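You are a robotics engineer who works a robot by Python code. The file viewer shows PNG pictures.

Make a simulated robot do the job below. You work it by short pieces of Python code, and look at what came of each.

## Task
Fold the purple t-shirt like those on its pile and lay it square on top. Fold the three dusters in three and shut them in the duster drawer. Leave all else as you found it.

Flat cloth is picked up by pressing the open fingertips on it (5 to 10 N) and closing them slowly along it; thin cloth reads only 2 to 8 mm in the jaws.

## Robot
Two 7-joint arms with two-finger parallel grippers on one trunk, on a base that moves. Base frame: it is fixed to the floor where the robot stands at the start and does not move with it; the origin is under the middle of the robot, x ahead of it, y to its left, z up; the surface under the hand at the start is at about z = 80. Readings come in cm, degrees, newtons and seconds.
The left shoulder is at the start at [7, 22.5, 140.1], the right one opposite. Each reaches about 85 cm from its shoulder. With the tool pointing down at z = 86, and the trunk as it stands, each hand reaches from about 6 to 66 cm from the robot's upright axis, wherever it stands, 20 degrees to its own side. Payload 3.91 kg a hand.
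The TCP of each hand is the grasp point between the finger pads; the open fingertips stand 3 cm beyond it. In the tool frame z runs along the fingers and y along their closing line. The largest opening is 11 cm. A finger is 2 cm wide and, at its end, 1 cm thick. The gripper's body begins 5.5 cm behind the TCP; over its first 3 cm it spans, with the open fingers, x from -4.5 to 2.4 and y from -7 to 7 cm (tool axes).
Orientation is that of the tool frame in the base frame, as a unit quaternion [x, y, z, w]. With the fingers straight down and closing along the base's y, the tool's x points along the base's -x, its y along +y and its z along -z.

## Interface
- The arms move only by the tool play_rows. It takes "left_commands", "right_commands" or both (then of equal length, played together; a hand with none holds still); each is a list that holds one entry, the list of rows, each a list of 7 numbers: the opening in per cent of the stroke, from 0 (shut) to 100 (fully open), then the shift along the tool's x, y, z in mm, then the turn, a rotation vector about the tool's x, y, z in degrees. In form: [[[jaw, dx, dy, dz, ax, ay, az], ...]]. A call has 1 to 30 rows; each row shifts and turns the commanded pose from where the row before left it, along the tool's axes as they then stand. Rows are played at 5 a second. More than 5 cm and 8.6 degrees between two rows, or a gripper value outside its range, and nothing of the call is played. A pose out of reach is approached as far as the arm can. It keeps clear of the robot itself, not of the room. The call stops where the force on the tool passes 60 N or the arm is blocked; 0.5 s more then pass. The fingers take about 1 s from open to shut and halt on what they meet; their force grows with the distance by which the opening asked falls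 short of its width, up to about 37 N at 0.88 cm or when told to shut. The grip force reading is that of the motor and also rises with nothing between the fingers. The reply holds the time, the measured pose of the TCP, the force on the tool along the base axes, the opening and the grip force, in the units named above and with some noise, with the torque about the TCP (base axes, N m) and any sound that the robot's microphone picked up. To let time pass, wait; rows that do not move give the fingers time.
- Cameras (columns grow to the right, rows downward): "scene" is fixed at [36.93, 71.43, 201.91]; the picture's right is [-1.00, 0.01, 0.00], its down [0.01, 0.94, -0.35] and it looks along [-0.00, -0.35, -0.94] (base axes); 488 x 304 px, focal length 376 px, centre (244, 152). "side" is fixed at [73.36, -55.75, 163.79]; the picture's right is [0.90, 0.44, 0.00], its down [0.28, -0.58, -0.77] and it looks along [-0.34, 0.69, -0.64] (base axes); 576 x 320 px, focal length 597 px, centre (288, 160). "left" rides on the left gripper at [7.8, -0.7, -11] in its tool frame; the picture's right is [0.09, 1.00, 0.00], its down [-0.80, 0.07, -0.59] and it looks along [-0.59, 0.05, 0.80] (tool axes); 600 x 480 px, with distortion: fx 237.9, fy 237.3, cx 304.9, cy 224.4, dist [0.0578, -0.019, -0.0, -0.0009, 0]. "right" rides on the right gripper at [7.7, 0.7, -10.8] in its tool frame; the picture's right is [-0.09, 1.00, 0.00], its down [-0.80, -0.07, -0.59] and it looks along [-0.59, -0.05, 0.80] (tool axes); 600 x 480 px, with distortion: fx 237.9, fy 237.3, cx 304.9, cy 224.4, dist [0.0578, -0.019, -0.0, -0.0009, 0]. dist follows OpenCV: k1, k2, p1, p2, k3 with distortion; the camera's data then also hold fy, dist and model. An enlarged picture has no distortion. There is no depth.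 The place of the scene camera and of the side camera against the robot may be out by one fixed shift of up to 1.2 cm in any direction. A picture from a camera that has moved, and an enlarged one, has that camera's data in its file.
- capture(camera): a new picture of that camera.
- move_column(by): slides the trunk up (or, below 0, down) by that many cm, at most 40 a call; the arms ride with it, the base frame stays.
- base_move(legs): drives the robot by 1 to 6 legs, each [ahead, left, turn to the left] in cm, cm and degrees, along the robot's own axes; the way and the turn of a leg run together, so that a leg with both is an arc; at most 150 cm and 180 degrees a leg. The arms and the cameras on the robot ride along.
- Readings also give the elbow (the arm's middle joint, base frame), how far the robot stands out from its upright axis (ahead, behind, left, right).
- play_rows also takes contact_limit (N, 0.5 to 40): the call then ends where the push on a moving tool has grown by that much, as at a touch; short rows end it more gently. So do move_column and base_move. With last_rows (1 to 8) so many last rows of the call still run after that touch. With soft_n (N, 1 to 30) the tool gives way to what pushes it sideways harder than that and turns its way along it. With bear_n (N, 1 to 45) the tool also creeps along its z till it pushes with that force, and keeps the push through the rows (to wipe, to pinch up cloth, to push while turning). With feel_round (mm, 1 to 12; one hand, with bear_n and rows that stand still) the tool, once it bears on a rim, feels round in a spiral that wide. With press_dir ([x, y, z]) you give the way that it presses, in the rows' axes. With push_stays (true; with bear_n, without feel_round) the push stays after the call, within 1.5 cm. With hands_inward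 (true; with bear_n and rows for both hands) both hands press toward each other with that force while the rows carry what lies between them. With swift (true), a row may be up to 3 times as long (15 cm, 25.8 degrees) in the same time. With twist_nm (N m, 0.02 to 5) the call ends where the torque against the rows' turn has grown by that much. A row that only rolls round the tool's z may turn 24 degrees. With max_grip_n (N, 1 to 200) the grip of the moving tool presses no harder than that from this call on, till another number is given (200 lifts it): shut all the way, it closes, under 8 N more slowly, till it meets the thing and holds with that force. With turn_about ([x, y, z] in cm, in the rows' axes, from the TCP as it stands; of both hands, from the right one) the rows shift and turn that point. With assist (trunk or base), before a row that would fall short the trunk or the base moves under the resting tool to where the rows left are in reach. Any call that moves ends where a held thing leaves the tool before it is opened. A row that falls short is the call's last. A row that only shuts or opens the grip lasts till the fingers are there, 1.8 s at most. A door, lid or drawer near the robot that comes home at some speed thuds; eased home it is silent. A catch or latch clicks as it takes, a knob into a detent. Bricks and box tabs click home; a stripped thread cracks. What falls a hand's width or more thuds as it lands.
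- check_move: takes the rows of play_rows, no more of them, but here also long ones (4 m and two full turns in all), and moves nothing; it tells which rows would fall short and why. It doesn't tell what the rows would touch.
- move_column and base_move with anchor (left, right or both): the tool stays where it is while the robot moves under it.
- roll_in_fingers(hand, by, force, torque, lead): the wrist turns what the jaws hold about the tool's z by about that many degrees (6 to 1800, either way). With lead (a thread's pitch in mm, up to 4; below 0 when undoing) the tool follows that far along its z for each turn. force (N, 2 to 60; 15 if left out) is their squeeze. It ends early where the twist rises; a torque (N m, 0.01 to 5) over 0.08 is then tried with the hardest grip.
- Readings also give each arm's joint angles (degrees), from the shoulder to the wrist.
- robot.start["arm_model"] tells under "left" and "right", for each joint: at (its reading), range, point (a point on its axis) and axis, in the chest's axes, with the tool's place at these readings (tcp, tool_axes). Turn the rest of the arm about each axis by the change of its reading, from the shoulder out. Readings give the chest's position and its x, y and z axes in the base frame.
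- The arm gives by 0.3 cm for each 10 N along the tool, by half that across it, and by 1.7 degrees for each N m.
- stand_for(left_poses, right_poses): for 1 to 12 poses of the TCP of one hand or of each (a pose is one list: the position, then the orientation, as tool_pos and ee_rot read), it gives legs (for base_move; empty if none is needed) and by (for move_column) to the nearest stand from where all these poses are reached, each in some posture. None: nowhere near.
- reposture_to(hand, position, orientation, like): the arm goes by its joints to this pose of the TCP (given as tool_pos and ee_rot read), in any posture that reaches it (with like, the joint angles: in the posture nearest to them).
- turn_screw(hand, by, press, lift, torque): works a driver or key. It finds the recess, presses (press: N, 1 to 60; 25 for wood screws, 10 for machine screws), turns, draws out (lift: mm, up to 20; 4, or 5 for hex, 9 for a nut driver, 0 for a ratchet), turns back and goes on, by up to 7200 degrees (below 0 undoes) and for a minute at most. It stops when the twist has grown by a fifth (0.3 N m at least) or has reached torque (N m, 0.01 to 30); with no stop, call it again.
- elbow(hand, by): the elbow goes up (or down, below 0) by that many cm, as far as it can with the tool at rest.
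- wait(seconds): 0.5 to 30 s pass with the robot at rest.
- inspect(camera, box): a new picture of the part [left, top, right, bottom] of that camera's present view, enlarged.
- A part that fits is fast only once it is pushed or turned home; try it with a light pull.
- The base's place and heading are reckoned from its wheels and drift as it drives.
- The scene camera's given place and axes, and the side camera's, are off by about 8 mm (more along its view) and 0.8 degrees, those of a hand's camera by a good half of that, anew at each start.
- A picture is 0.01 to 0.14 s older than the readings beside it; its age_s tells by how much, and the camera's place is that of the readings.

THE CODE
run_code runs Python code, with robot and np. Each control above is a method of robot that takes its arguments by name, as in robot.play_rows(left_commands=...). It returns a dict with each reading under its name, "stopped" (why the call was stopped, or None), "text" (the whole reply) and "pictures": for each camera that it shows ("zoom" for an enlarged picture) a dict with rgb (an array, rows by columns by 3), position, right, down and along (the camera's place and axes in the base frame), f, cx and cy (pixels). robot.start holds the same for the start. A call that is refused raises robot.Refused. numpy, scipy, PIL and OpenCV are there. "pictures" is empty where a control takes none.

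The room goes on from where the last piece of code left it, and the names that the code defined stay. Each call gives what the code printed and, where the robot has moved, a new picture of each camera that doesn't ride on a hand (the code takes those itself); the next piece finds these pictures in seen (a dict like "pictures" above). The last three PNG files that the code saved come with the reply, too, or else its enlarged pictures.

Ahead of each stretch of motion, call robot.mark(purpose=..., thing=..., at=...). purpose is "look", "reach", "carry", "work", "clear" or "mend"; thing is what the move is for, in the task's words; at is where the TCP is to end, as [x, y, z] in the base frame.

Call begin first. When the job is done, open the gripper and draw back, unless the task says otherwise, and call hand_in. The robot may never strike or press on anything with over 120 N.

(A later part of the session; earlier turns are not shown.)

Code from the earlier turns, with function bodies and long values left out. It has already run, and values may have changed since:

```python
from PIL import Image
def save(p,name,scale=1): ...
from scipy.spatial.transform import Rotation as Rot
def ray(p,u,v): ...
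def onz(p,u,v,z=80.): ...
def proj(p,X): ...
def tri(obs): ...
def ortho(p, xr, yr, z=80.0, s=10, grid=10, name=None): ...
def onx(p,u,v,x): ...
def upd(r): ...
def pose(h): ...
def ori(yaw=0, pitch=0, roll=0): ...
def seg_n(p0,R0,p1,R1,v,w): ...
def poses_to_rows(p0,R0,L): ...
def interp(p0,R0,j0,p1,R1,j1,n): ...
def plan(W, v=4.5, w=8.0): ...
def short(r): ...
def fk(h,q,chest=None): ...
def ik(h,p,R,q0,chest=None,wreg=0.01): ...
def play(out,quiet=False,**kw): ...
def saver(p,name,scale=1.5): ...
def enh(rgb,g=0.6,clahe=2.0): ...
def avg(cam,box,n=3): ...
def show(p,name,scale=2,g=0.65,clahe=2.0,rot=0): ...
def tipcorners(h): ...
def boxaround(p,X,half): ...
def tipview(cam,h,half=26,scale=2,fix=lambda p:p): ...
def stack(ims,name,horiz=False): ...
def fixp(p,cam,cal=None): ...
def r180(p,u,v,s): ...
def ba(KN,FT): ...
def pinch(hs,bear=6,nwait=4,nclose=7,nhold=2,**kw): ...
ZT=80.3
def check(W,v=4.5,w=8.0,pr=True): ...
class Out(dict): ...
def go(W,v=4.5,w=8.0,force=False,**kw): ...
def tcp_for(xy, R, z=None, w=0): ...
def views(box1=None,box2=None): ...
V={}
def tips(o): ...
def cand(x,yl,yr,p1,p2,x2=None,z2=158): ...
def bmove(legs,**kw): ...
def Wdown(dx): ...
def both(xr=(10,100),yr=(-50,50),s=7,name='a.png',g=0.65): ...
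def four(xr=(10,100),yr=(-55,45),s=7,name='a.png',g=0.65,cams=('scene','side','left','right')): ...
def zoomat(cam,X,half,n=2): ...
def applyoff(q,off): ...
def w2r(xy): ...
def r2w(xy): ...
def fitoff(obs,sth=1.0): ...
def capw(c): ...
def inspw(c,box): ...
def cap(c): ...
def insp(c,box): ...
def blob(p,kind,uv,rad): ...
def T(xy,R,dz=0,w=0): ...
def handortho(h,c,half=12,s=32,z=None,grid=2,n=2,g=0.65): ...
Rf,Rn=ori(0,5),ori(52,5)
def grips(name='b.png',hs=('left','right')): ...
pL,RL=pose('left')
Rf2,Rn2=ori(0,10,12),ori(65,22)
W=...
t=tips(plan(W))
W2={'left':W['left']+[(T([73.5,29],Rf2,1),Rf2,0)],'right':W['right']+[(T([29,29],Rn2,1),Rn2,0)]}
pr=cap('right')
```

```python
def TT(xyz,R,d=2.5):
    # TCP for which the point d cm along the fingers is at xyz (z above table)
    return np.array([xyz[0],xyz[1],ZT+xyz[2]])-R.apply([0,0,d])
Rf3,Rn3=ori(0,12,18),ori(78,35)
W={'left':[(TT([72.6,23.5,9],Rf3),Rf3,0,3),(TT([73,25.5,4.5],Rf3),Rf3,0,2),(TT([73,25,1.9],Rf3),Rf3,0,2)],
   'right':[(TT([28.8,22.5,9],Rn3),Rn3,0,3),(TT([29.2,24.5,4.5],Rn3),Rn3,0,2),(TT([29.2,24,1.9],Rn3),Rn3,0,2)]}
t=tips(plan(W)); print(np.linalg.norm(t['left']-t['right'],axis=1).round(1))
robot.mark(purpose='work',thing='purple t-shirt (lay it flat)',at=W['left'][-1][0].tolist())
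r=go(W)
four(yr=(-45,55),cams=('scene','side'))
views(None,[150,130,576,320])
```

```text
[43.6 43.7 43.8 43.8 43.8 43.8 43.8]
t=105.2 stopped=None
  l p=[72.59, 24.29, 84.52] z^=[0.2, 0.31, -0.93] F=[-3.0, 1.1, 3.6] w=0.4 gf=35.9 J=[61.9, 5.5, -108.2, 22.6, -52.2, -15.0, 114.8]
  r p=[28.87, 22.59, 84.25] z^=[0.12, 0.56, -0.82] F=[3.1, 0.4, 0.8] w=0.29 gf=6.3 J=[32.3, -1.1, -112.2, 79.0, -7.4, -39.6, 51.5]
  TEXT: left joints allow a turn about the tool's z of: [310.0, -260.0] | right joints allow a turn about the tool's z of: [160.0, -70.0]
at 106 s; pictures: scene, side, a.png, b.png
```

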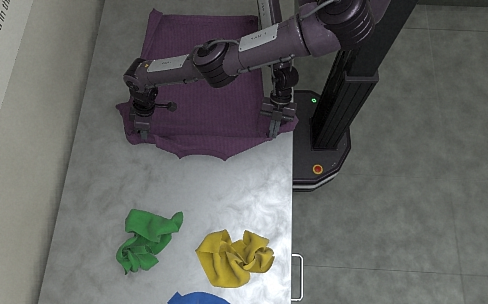

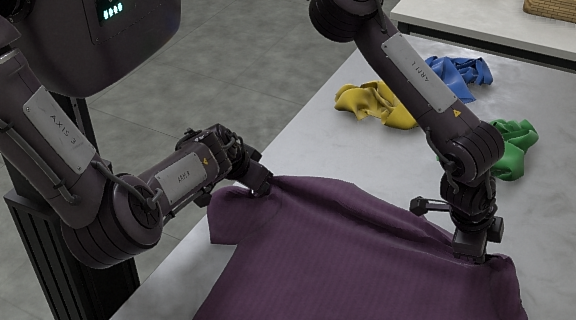

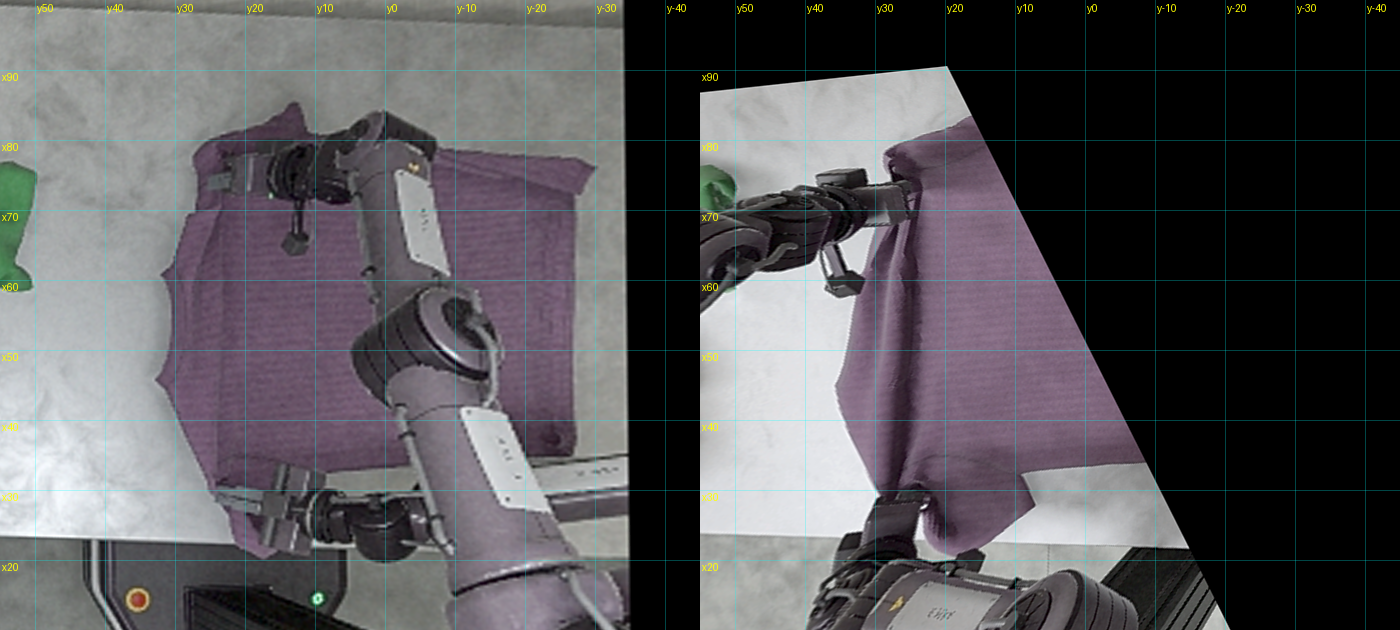

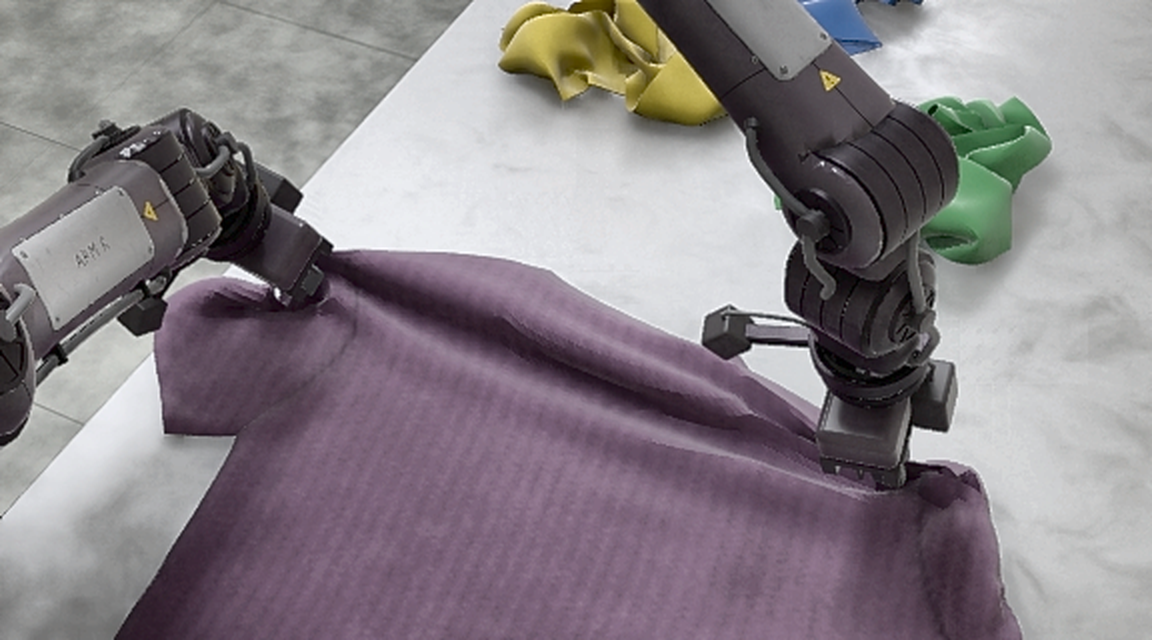

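```python
pL,RL=pose('left'); pR,RR=pose('right')
W={'left':[(pL,RL,35,2),(pL-RL.apply([0,0,5]),RL,40,2),([66,24,100],ori(-5,10),50),([64,22,106],ori(-10,10),70)],
   'right':[(pR,RR,35,2),(pR-RR.apply([0,0,5]),RR,40,2),([36,2,100],ori(50,15),50),([50,-18,108],ori(15,8),70)]}
robot.mark(purpose='clear',thing='purple t-shirt',at=[64,22,106])
r=go(W)
four(yr=(-45,55))
views(None,[150,130,576,320])
```

```text
CHECK: right hand would fall short: row 12, 13, 14, 15, 16 (row 12: the arm would meet the robot's body; short by 2.1 cm and 3.0 degrees; another posture of the arm reaches the last pose; with assist the robot looks for a place from which the rows are in reach)
Traceback (most recent call last):
  File "code51", line 6, in <module>
    r=go(W)
  File "code20", line 15, in go
    check(W,v,w); raise RuntimeError('not in reach, nothing moved')
                  ^^^^^^^^^^^^^^^^^^^^^^^^^^^^^^^^^^^^^^^^^^^^^^^^^
RuntimeError: not in reach, nothing moved
at 106 s; pictures: scene, side
```

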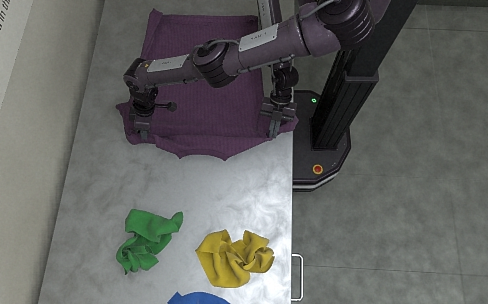

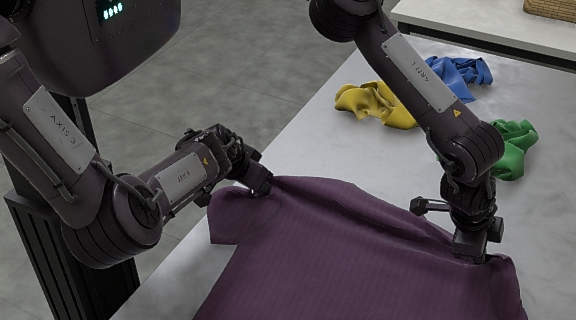

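```python
def first_ok(cands,v=4.5,w=8.0):
    for i,W in enumerate(cands):
        if check(W,v,w,pr=False): print('candidate',i,'ok'); return W
    check(cands[0],v,w); check(cands[-1],v,w); raise RuntimeError('none in reach')
Lw=[(pL,RL,35,2),(pL-RL.apply([0,0,5]),RL,40,2),([66,24,100],ori(-5,10),50),([64,22,106],ori(-10,10),70)]
C=[]
for mid,end in [(([40,4,94],ori(50,12),50),([56,-16,105],ori(15,5),70)),(([42,6,92],ori(55,5),50),([58,-14,104],ori(20,5),70)),(([44,8,92],ori(60,0),50),([60,-14,102],ori(25,8),70))]:
    C.append({'left':Lw,'right':[(pR,RR,35,2),(pR-RR.apply([0,0,5]),RR,40,2),mid,end]})
W=first_ok(C)
robot.mark(purpose='clear',thing='purple t-shirt',at=[64,22,106])
r=go(W)
four(yr=(-45,55))
views(None,[150,130,576,320])
```

```text
candidate 0 ok
t=110.7 stopped=None
  l p=[64.01, 21.86, 106.0] z^=[0.17, -0.03, -0.99] F=[1.6, 0.8, 1.6] w=7.7 gf=0.1 J=[86.4, 46.6, -99.5, 95.2, -70.2, -9.9, 127.4]
  r p=[56.05, -16.05, 104.81] z^=[0.08, 0.02, -1.0] F=[0.3, -0.3, -1.6] w=7.68 gf=0.0 J=[85.5, 44.0, -101.4, 108.3, -73.8, -11.3, 138.7]
  TEXT: left joints allow a turn about the tool's z of: [310.0, -50.0] | right joints allow a turn about the tool's z of: [30.0, -320.0]
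at 111 s; pictures: scene, side, a.png, b.png
```

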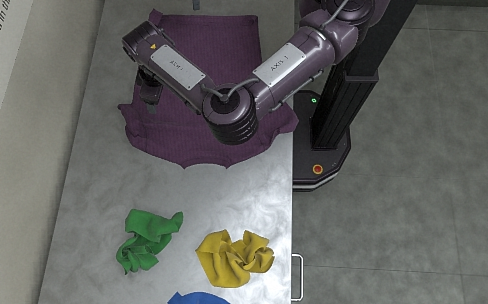

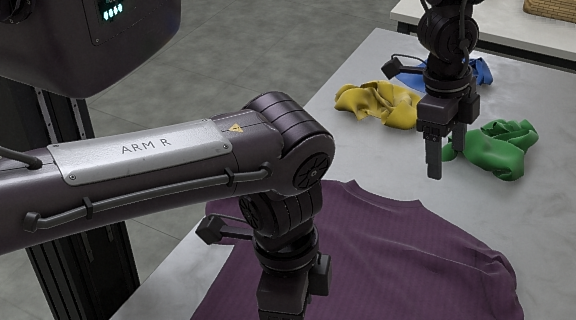

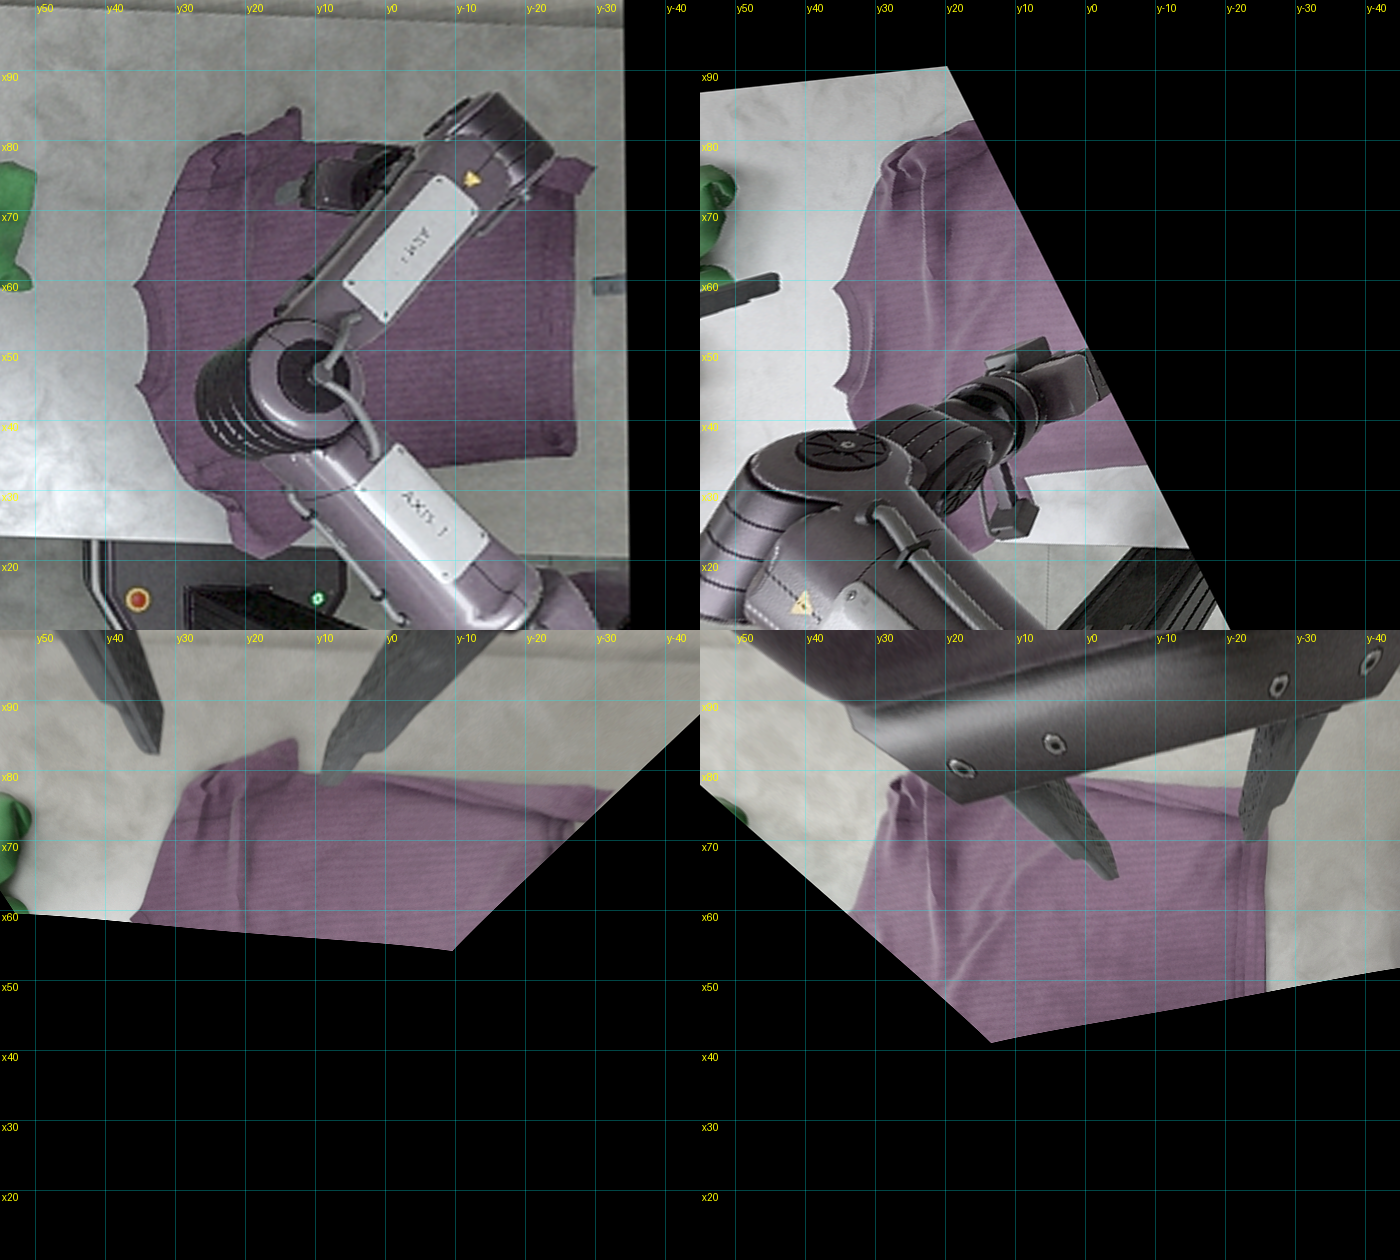

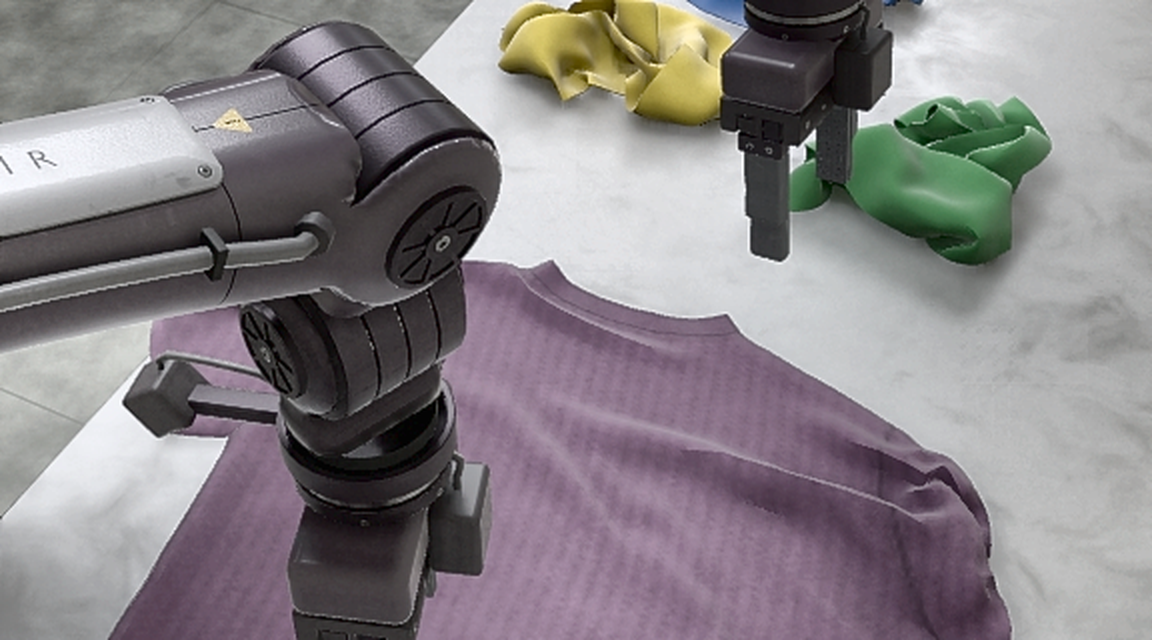

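```python
z1=zoomat('left',[80,20,80.5],45); show(z1,'a.png',1.5,rot=180)
z2=zoomat('scene',[80,20,80.5],28); z3=zoomat('scene',[75,-22,80.5],24)
stack([Image.fromarray(enh(z['rgb'])).resize((976,608),Image.LANCZOS) for z in(z2,z3)],'b.png')
z4=zoomat('right',[74,-20,80.5],55); show(z4,'c.png',1.3,rot=180)
```

```text
at 111 s; pictures: a.png, b.png, c.png
```

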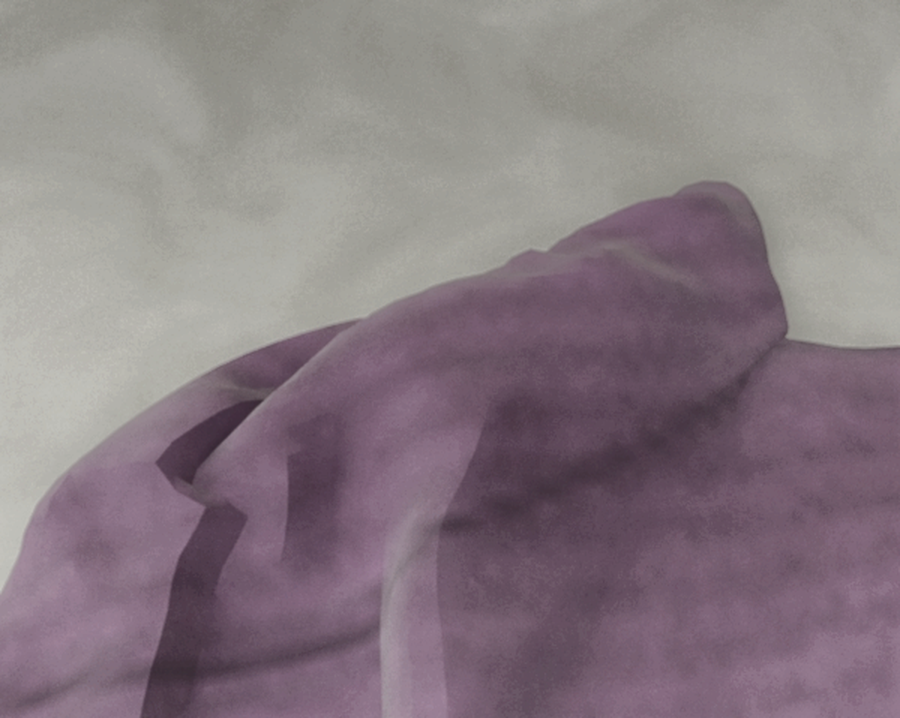

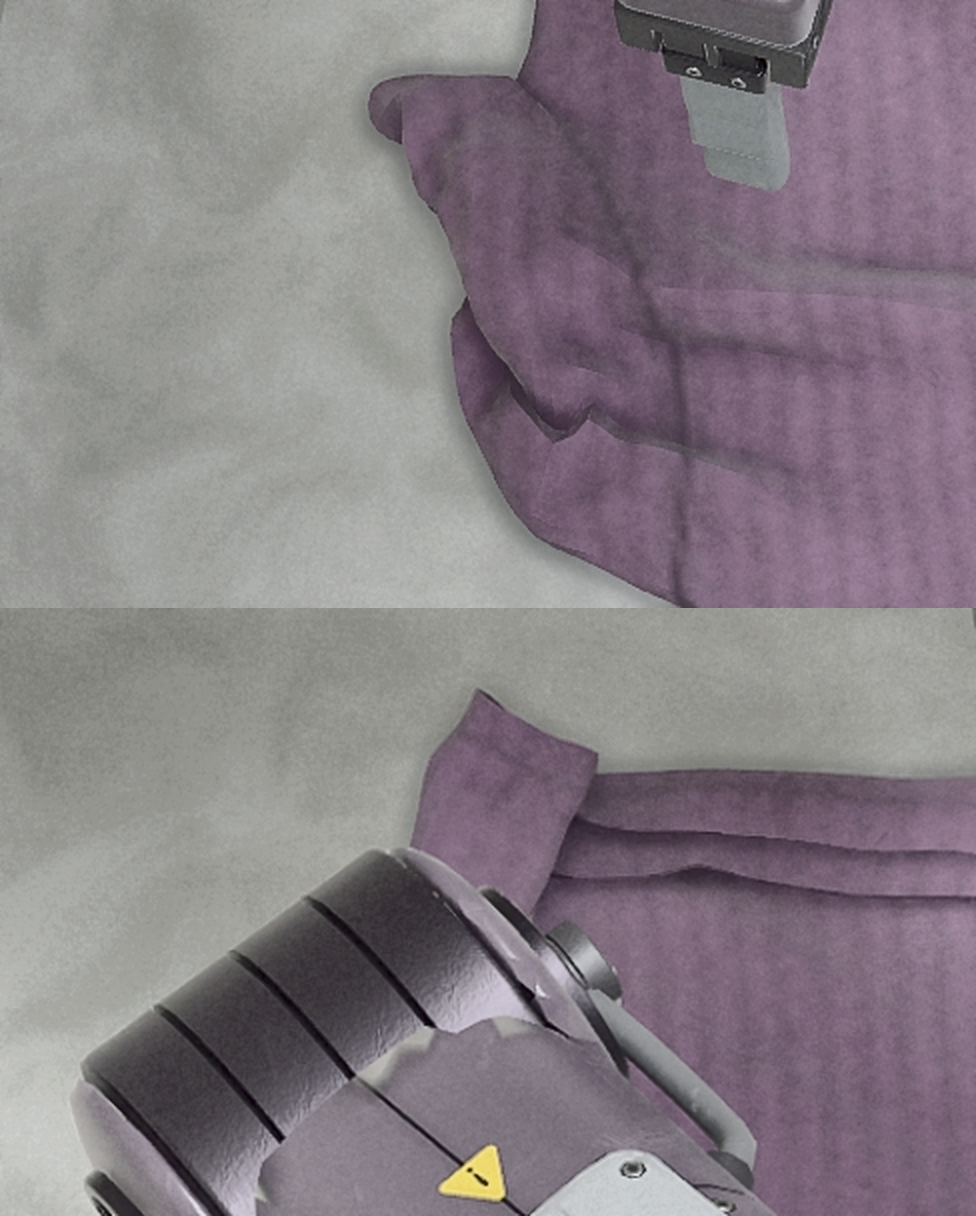

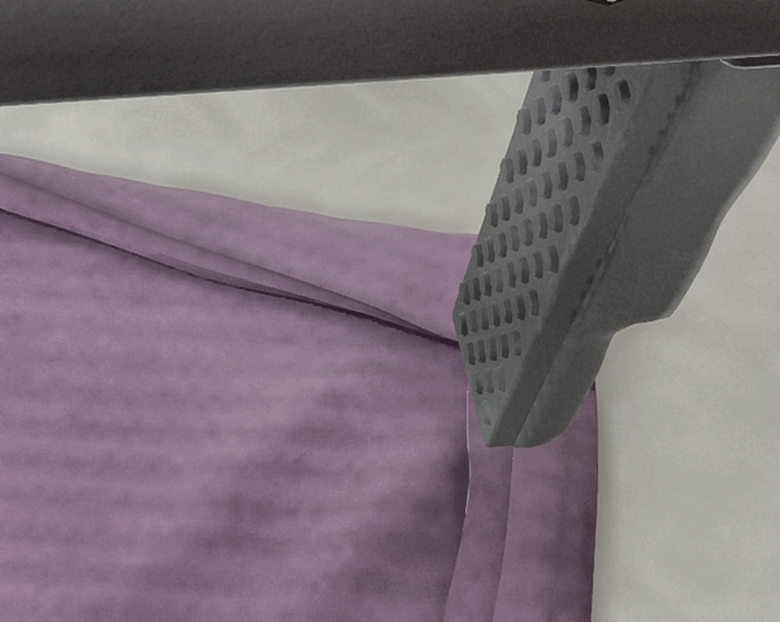

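```python
def column(by,**kw):
    r=upd(robot.move_column(by=by,**kw)); print(short(r)); print('  chest',r['chest position']); return r
W=first_ok([{'left':[([74,28,108],ori(-48,22),40)],'right':[([68,-27,109],ori(15,18),50)]}])
robot.mark(purpose='reach',thing='purple t-shirt (far sleeve and far hem corner)',at=[74,28,91])
r=go(W,quiet=True)
zr_hi=zoomat('right',[75,-25,81],45)
r=column(-17)
zr_lo=zoomat('right',[75,-25,81],85); zl_lo=zoomat('left',[80,22,81],90)
stack([Image.fromarray(enh(z['rgb'])).rotate(180) for z in(zr_hi,zr_lo)],'a.png',True)
show(zl_lo,'b.png',1.4,rot=180)
```

```text
candidate 0 ok
  TEXT: left joints allow a turn about the tool's z of: [260.0, -120.0] | right joints allow a turn about the tool's z of: [60.0, -300.0]
t=115.7 stopped=None
  l p=[73.9, 27.96, 91.1] z^=[0.25, -0.28, -0.93] F=[2.5, 0.4, 1.7] w=4.4 gf=0.1 J=[89.3, 47.5, -103.4, 72.1, -55.5, 12.1, 69.2]
  r p=[67.97, -26.91, 92.12] z^=[0.3, 0.08, -0.95] F=[-0.5, 0.0, -1.7] w=5.48 gf=0.0 J=[89.3, 55.9, -99.6, 94.6, -63.1, -8.4, 112.5]
  chest [11.97, -0.21, 123.15]
at 116 s; pictures: scene, side, a.png, b.png
```

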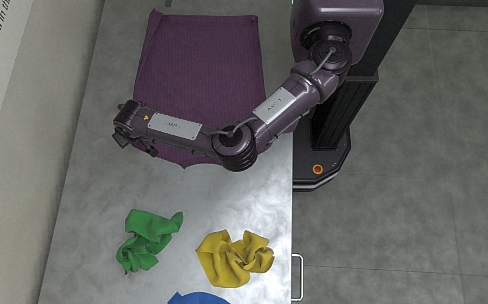

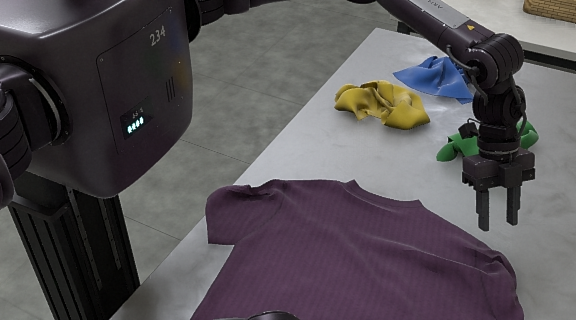

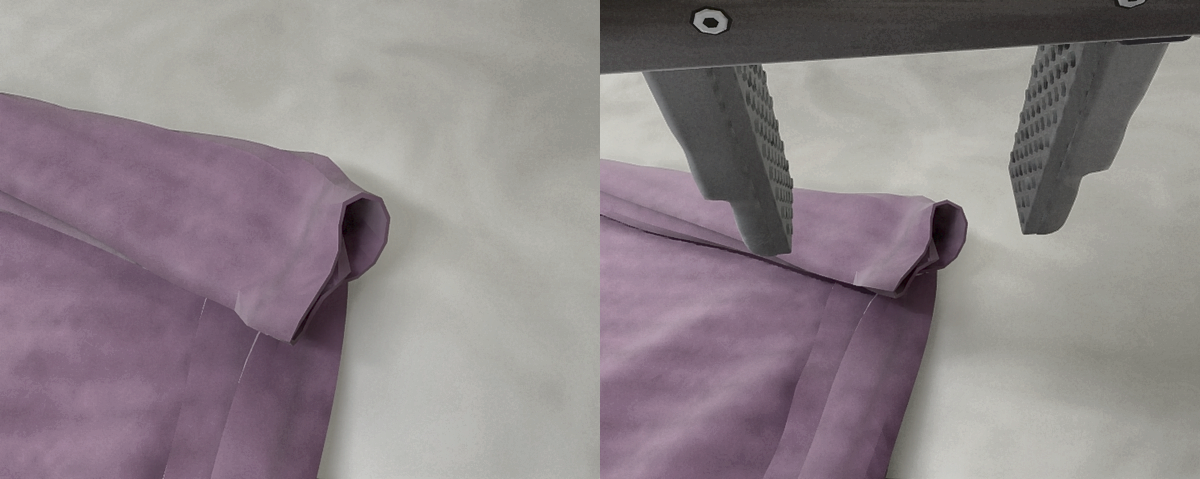

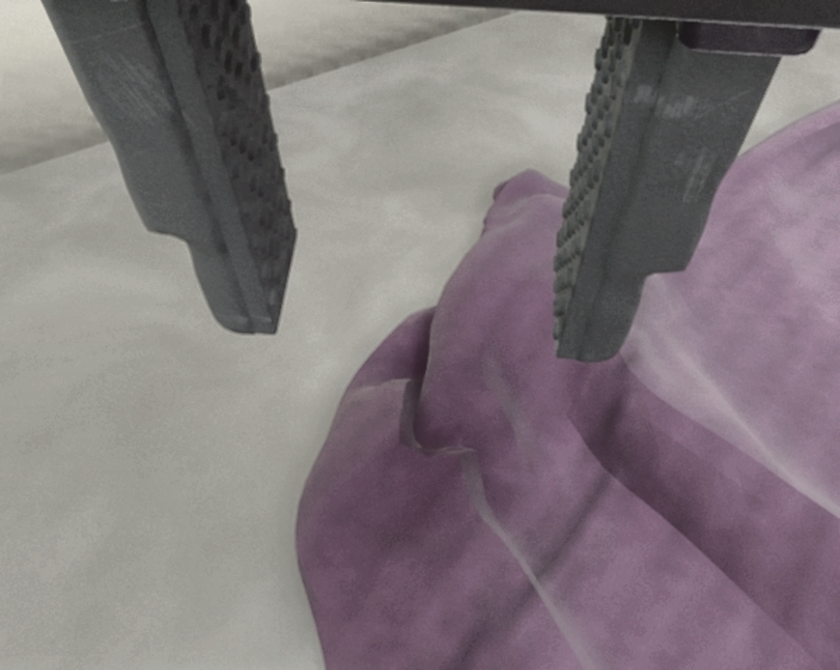

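```python
for n,a,b,c in [('tip',(293,342),(300,296),(598,147)),('looptop',(344,205),(333,205),(478,82)),('seam4',(240,300),(255,277),None)]:
    ob=[(zr_hi,*r180(zr_hi,*a,1)),(zr_lo,*r180(zr_lo,*b,1))]
    if c: ob.append((z3,c[0]/2,c[1]/2))
    X,res=tri(ob); print(n,X.round(1),np.round(res,2))
print('hem at fold',onz(zr_hi,*r180(zr_hi,347,285,1),80.5).round(1), onz(zr_hi,*r180(zr_hi,320,470,1),80.5).round(1),'back hem',onz(zr_hi,*r180(zr_hi,215,470,1),80.6).round(1))
print('outer fold',[onz(zr_hi,*r180(zr_hi,*uv,1),82).round(1) for uv in [(320,157),(150,125),(0,93)]])
X,res=tri([(zl_lo,*r180(zl_lo,410,442,1.4)),(z2,556/2,441/2)]); print('notch',X.round(1),np.round(res,2))
stack([handortho('left',(79,23),9,36,z=81.3),ortho(dict(z2,rgb=enh(z2['rgb'])),(70,88),(14,32),z=81.3,s=36,grid=2)[0]],'a.png',True)
zs=avg('scene',[105,0,305,175],2); ortho(dict(zs,rgb=enh(zs['rgb'])),(15,92),(-35,42),z=80.7,s=13,grid=5,name='b.png')
```

```text
tip [ 71.4 -25.7  83. ] [0.32 0.35 0.17]
looptop [ 74.4 -26.5  84.4] [0.19 0.53 0.55]
seam4 [ 73.4 -23.6  80.6] [0.02 0.02]
hem at fold [ 74.3 -26.4  80.5] [ 69.9 -26.4  80.5] back hem [ 69.4 -23.8  80.6]
outer fold [array([ 77. , -25.2,  82. ]), array([ 77.1, -20.2,  82. ]), array([ 77.4, -15.4,  82. ])]
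notch [76.9 25.2 81.7] [0.06 0.06]
at 116 s; pictures: a.png, b.png
```

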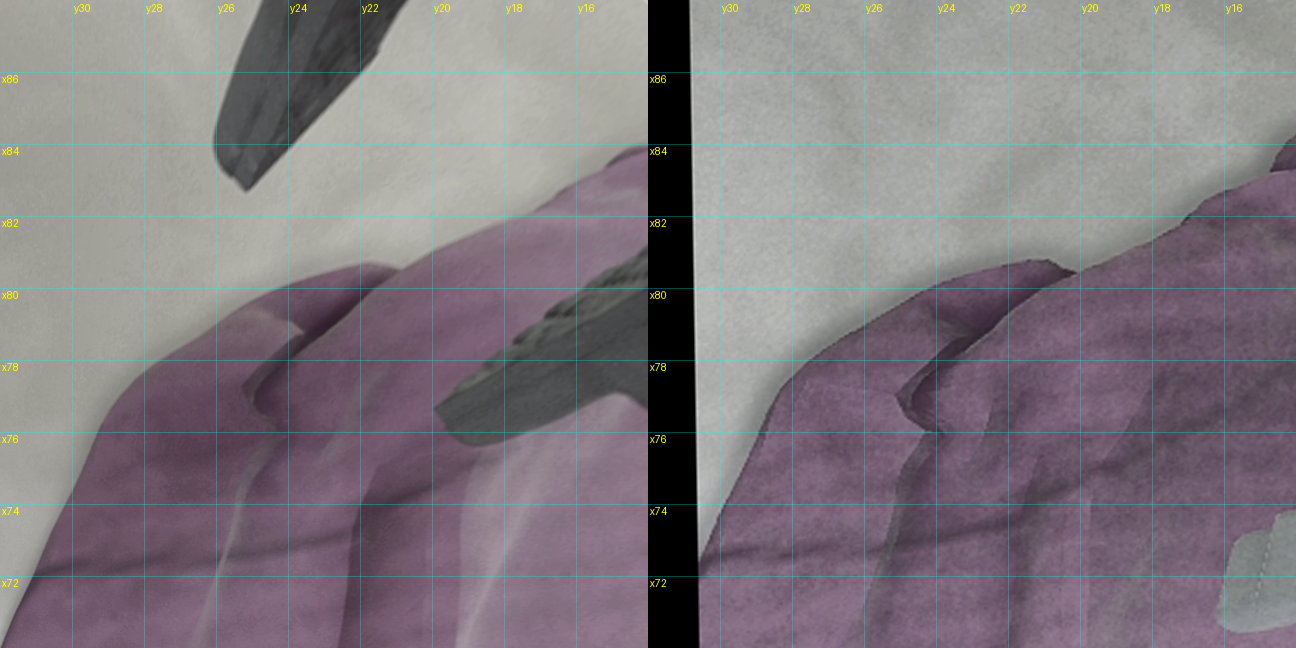

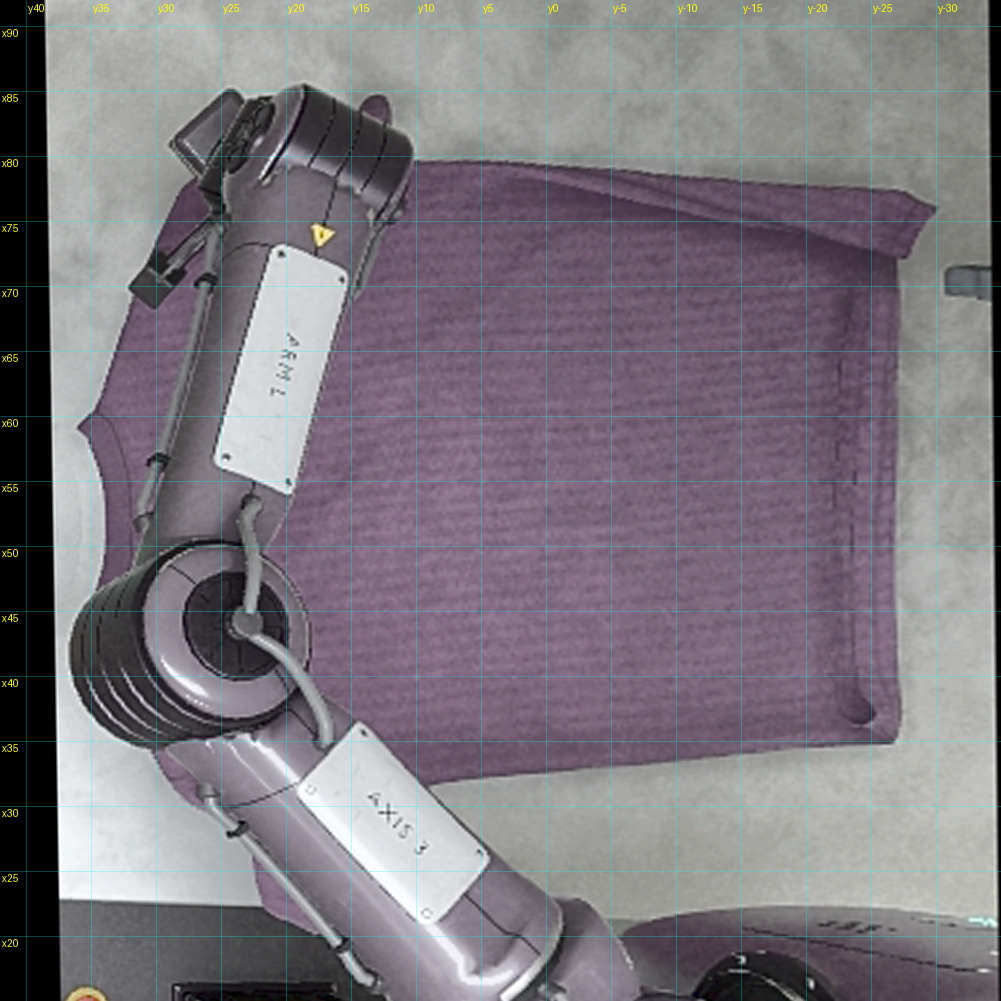

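```python
RLf=ori(-72,4); RRf=ori(88,0)
pLf=T([77.3,25.6],RLf,0.9); pRf=T([73.6,-24.3],RRf,1.6)
W=first_ok([{'left':[(pLf+[0,0,4],RLf,40),(pLf,RLf,40,2)],'right':[(pRf+[0,0,5],RRf,62),(pRf,RRf,62,2)]}])
robot.mark(purpose='reach',thing='purple t-shirt (far sleeve and far hem corner)',at=pLf.tolist())
r=go(W)
grips()
```

```text
candidate 0 ok
t=119.3 stopped=None
  l p=[77.94, 24.79, 84.07] z^=[0.02, -0.07, -1.0] F=[1.9, 0.3, 1.7] w=4.4 gf=0.0 J=[82.9, 6.9, -130.7, 19.9, -62.0, 38.2, 43.1]
  r p=[73.71, -24.39, 84.75] z^=[0.01, 0.01, -1.0] F=[-0.7, -1.3, 0.2] w=6.78 gf=0.0 J=[88.6, 23.0, -117.2, 51.1, -66.3, 15.9, 34.5]
  TEXT: left joints allow a turn about the tool's z of: [230.0, -130.0] | right joints allow a turn about the tool's z of: [160.0, -220.0]
at 119 s; pictures: scene, side, b.png
```

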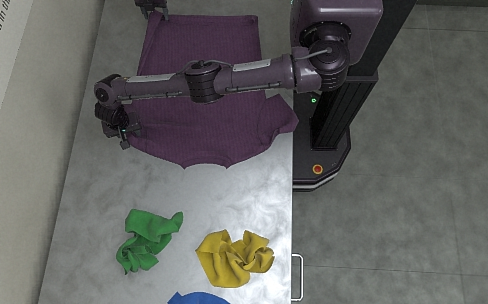

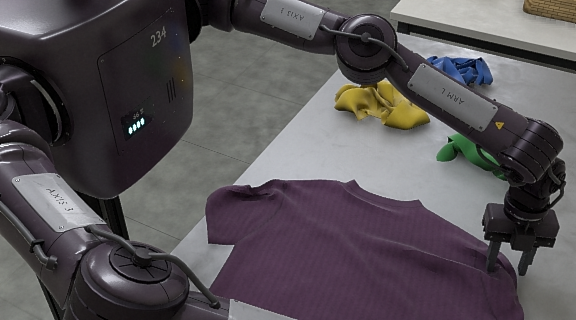

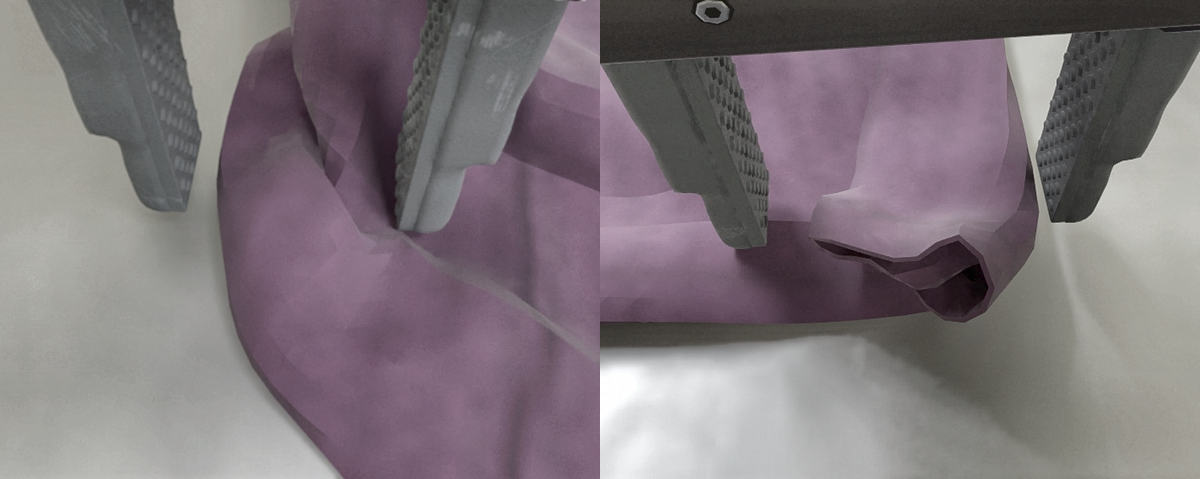

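```python
robot.mark(purpose='work',thing='purple t-shirt (pinch the far side)',at=pLf.tolist())
r=pinch(['left'],bear=6,nwait=4,nclose=5,nhold=1)
r=pinch(['right'],bear=None,nwait=0,nclose=4,nhold=1)
grips()
```

```text
t=123.3 stopped=None
  l p=[78.0, 24.73, 83.39] z^=[0.02, -0.07, -1.0] F=[-1.4, 0.9, 6.5] w=0.51 gf=36.9 J=[81.5, 5.5, -133.3, 17.7, -60.1, 40.7, 44.3]
  r p=[73.7, -24.4, 84.78] z^=[0.01, 0.01, -1.0] F=[-0.2, -1.5, 0.5] w=6.78 gf=0.0 J=[88.6, 22.9, -117.2, 50.8, -66.3, 16.0, 34.4]
  TEXT: left joints allow a turn about the tool's z of: [230.0, -130.0]
t=125.9 stopped=None
  l p=[77.99, 24.72, 83.4] z^=[0.02, -0.07, -1.0] F=[-1.5, 0.8, 4.7] w=0.51 gf=37.1 J=[81.6, 5.6, -133.2, 17.8, -60.2, 40.6, 44.3]
  r p=[73.63, -24.39, 84.88] z^=[0.0, 0.0, -1.0] F=[0.2, -2.2, 1.2] w=0.42 gf=30.2 J=[88.7, 22.8, -117.2, 50.8, -66.7, 16.1, 34.4]
  TEXT: right joints allow a turn about the tool's z of: [160.0, -220.0]
at 126 s; pictures: scene, side, b.png
```

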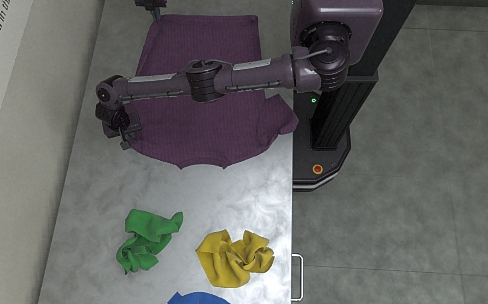

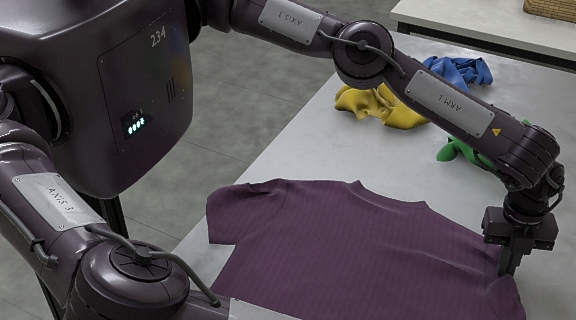

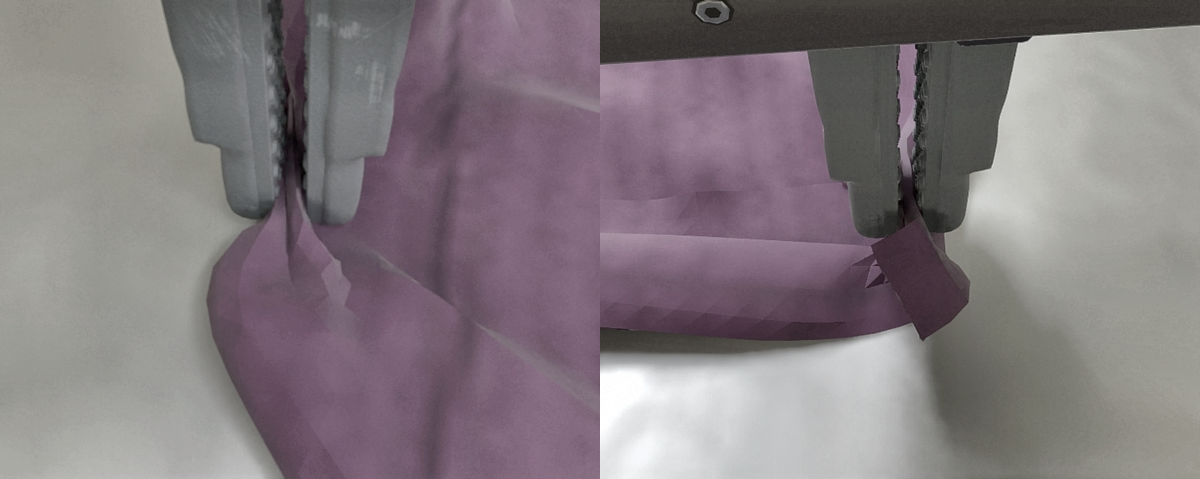

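```python
def tilt(R,ax,deg): return Rot.from_rotvec(np.array(ax,float)/np.linalg.norm(ax)*deg,degrees=True)*R
def TP(x,y,h,R): return TT([x,y,h],R,3.0)
Lp=[(77.4,24.5,3),(74.6,24.4,6.8),(70,24.1,8.8),(65,23.9,8.5),(61.3,23.7,6.2),(59.2,23.6,3.3)]
Rp=[(73.4,-24.5,2.6),(72.7,-24.6,3.6),(71.7,-24.7,4.2),(70.5,-24.8,4.2),(69.4,-24.9,3.6),(68.6,-25,2.8)]
W={'left':[],'right':[]}
for i in range(6):
    Ra=tilt(RLf,[0,-1,0],40*(i+1)/6); Rb=tilt(RRf,[0,-1,0],22*(i+1)/6)
    W['left'].append((TP(*Lp[i],Ra),Ra,0,2)); W['right'].append((TP(*Rp[i],Rb),Rb,0,2))
robot.mark(purpose='work',thing='purple t-shirt (fold the far side in)',at=W['left'][-1][0].tolist())
r=go(W)
def top(xr=(15,92),yr=(-35,42),s=12,z=80.9,name='a.png',grid=5,g=0.65):
    p=cap('scene'); G=np.array([[x,y,z] for x in xr for y in yr]); uv=np.clip(proj(p,G),[0,0],[488,304]); lo,hi=uv.min(0),uv.max(0)
    zs=avg('scene',[lo[0],lo[1],hi[0],hi[1]],2); V['top']=zs
    return ortho(dict(zs,rgb=enh(zs['rgb'],g,1.5)),xr,yr,z=z,s=s,grid=grid,name=name)[0]
top(); views(None,[200,130,576,320])
pr=cap('right'); show(pr,'c.png',1.2,rot=180)
```

```text
t=129.6 stopped=None
  l p=[56.88, 23.77, 85.69] z^=[0.66, -0.07, -0.75] F=[0.0, 0.7, 0.9] w=0.46 gf=37.1 J=[77.0, 72.4, -118.8, 124.1, -9.8, -43.9, 33.6]
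  r p=[67.56, -24.93, 85.83] z^=[0.38, -0.0, -0.93] F=[-0.1, -0.6, 0.7] w=0.37 gf=28.8 J=[92.3, 48.9, -117.6, 95.8, -48.5, -17.2, 46.1]
  TEXT: left joints allow a turn about the tool's z of: [210.0, -140.0] | right joints allow a turn about the tool's z of: [140.0, -230.0]
at 130 s; pictures: scene, side, a.png, b.png, c.png
```

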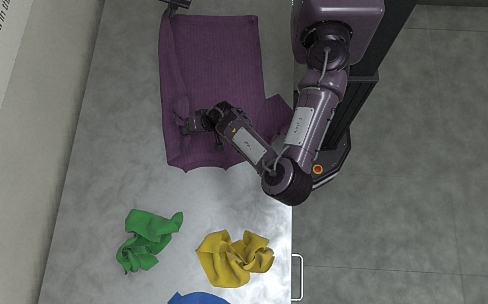

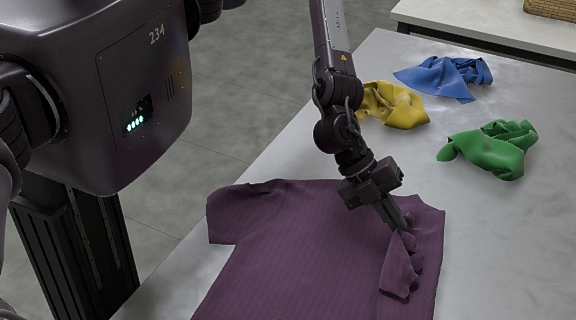

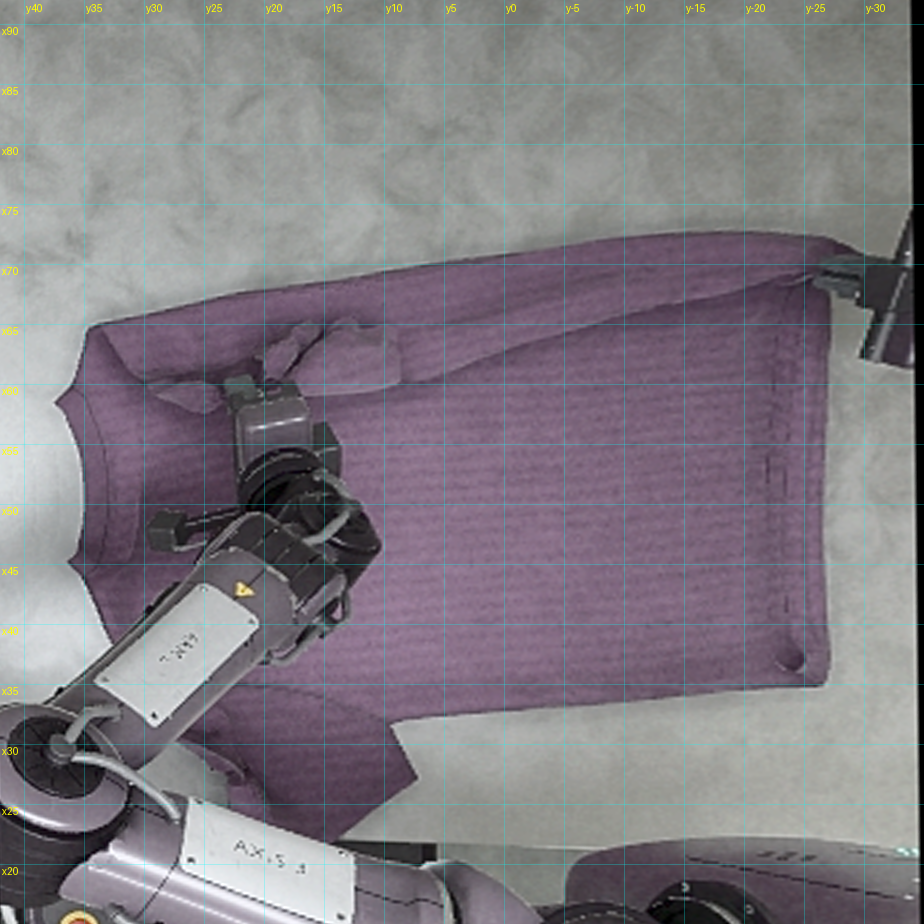

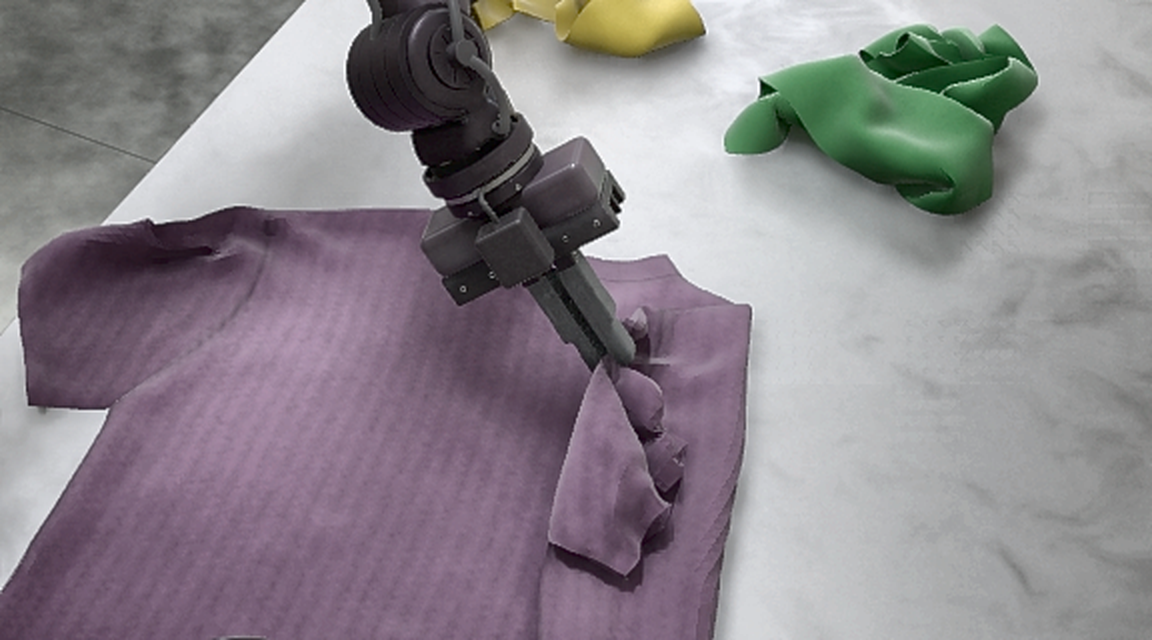

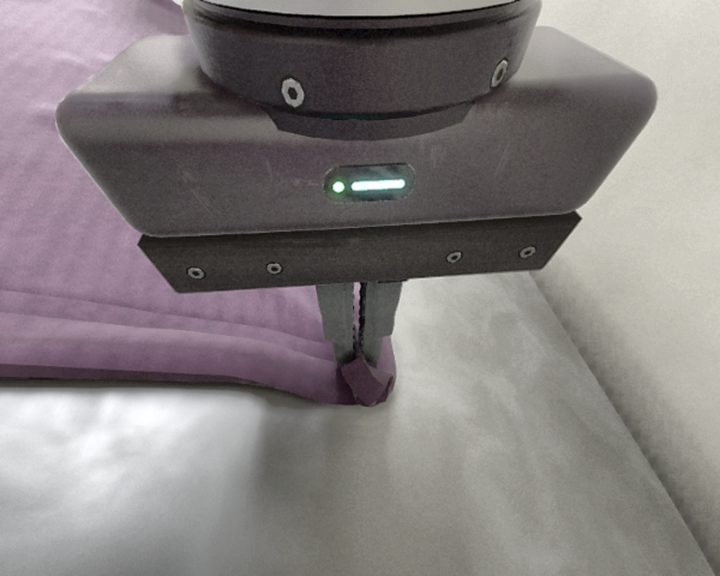

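```python
pL,RL=pose('left'); pR,RR=pose('right')
W=first_ok([{'left':[(pL,RL,28,2),(pL-RL.apply([0,0,5]),RL,30,2),([48,24,91],ori(-75,0),45)],
   'right':[(pR+[-0.5,0,0],RR,50,2),(pR+[-2,0,5],RR,55,2),([54,-25,92],ori(70,0),50)]}])
robot.mark(purpose='clear',thing='purple t-shirt',at=[48,24,91])
r=go(W,quiet=True)
r=column(17)
top(); views(None,[200,130,576,320])
four(name='c.png',yr=(-45,45),xr=(15,85),cams=('left','right'))
```

```text
candidate 0 ok
  TEXT: left joints allow a turn about the tool's z of: [250.0, -90.0] | right joints allow a turn about the tool's z of: [90.0, -250.0]
t=135.3 stopped=None
  l p=[48.0, 23.96, 107.93] z^=[0.0, 0.0, -1.0] F=[0.9, -0.3, 0.5] w=4.91 gf=0.1 J=[96.8, 61.8, -110.2, 125.3, -76.4, -5.9, 76.9]
  r p=[54.03, -25.02, 108.97] z^=[0.0, 0.0, -1.0] F=[0.2, -1.7, 1.5] w=5.48 gf=0.0 J=[103.0, 56.8, -115.2, 114.1, -74.1, 0.6, 76.3]
  chest [11.97, -0.21, 140.17]
at 135 s; pictures: scene, side, a.png, b.png, c.png
```

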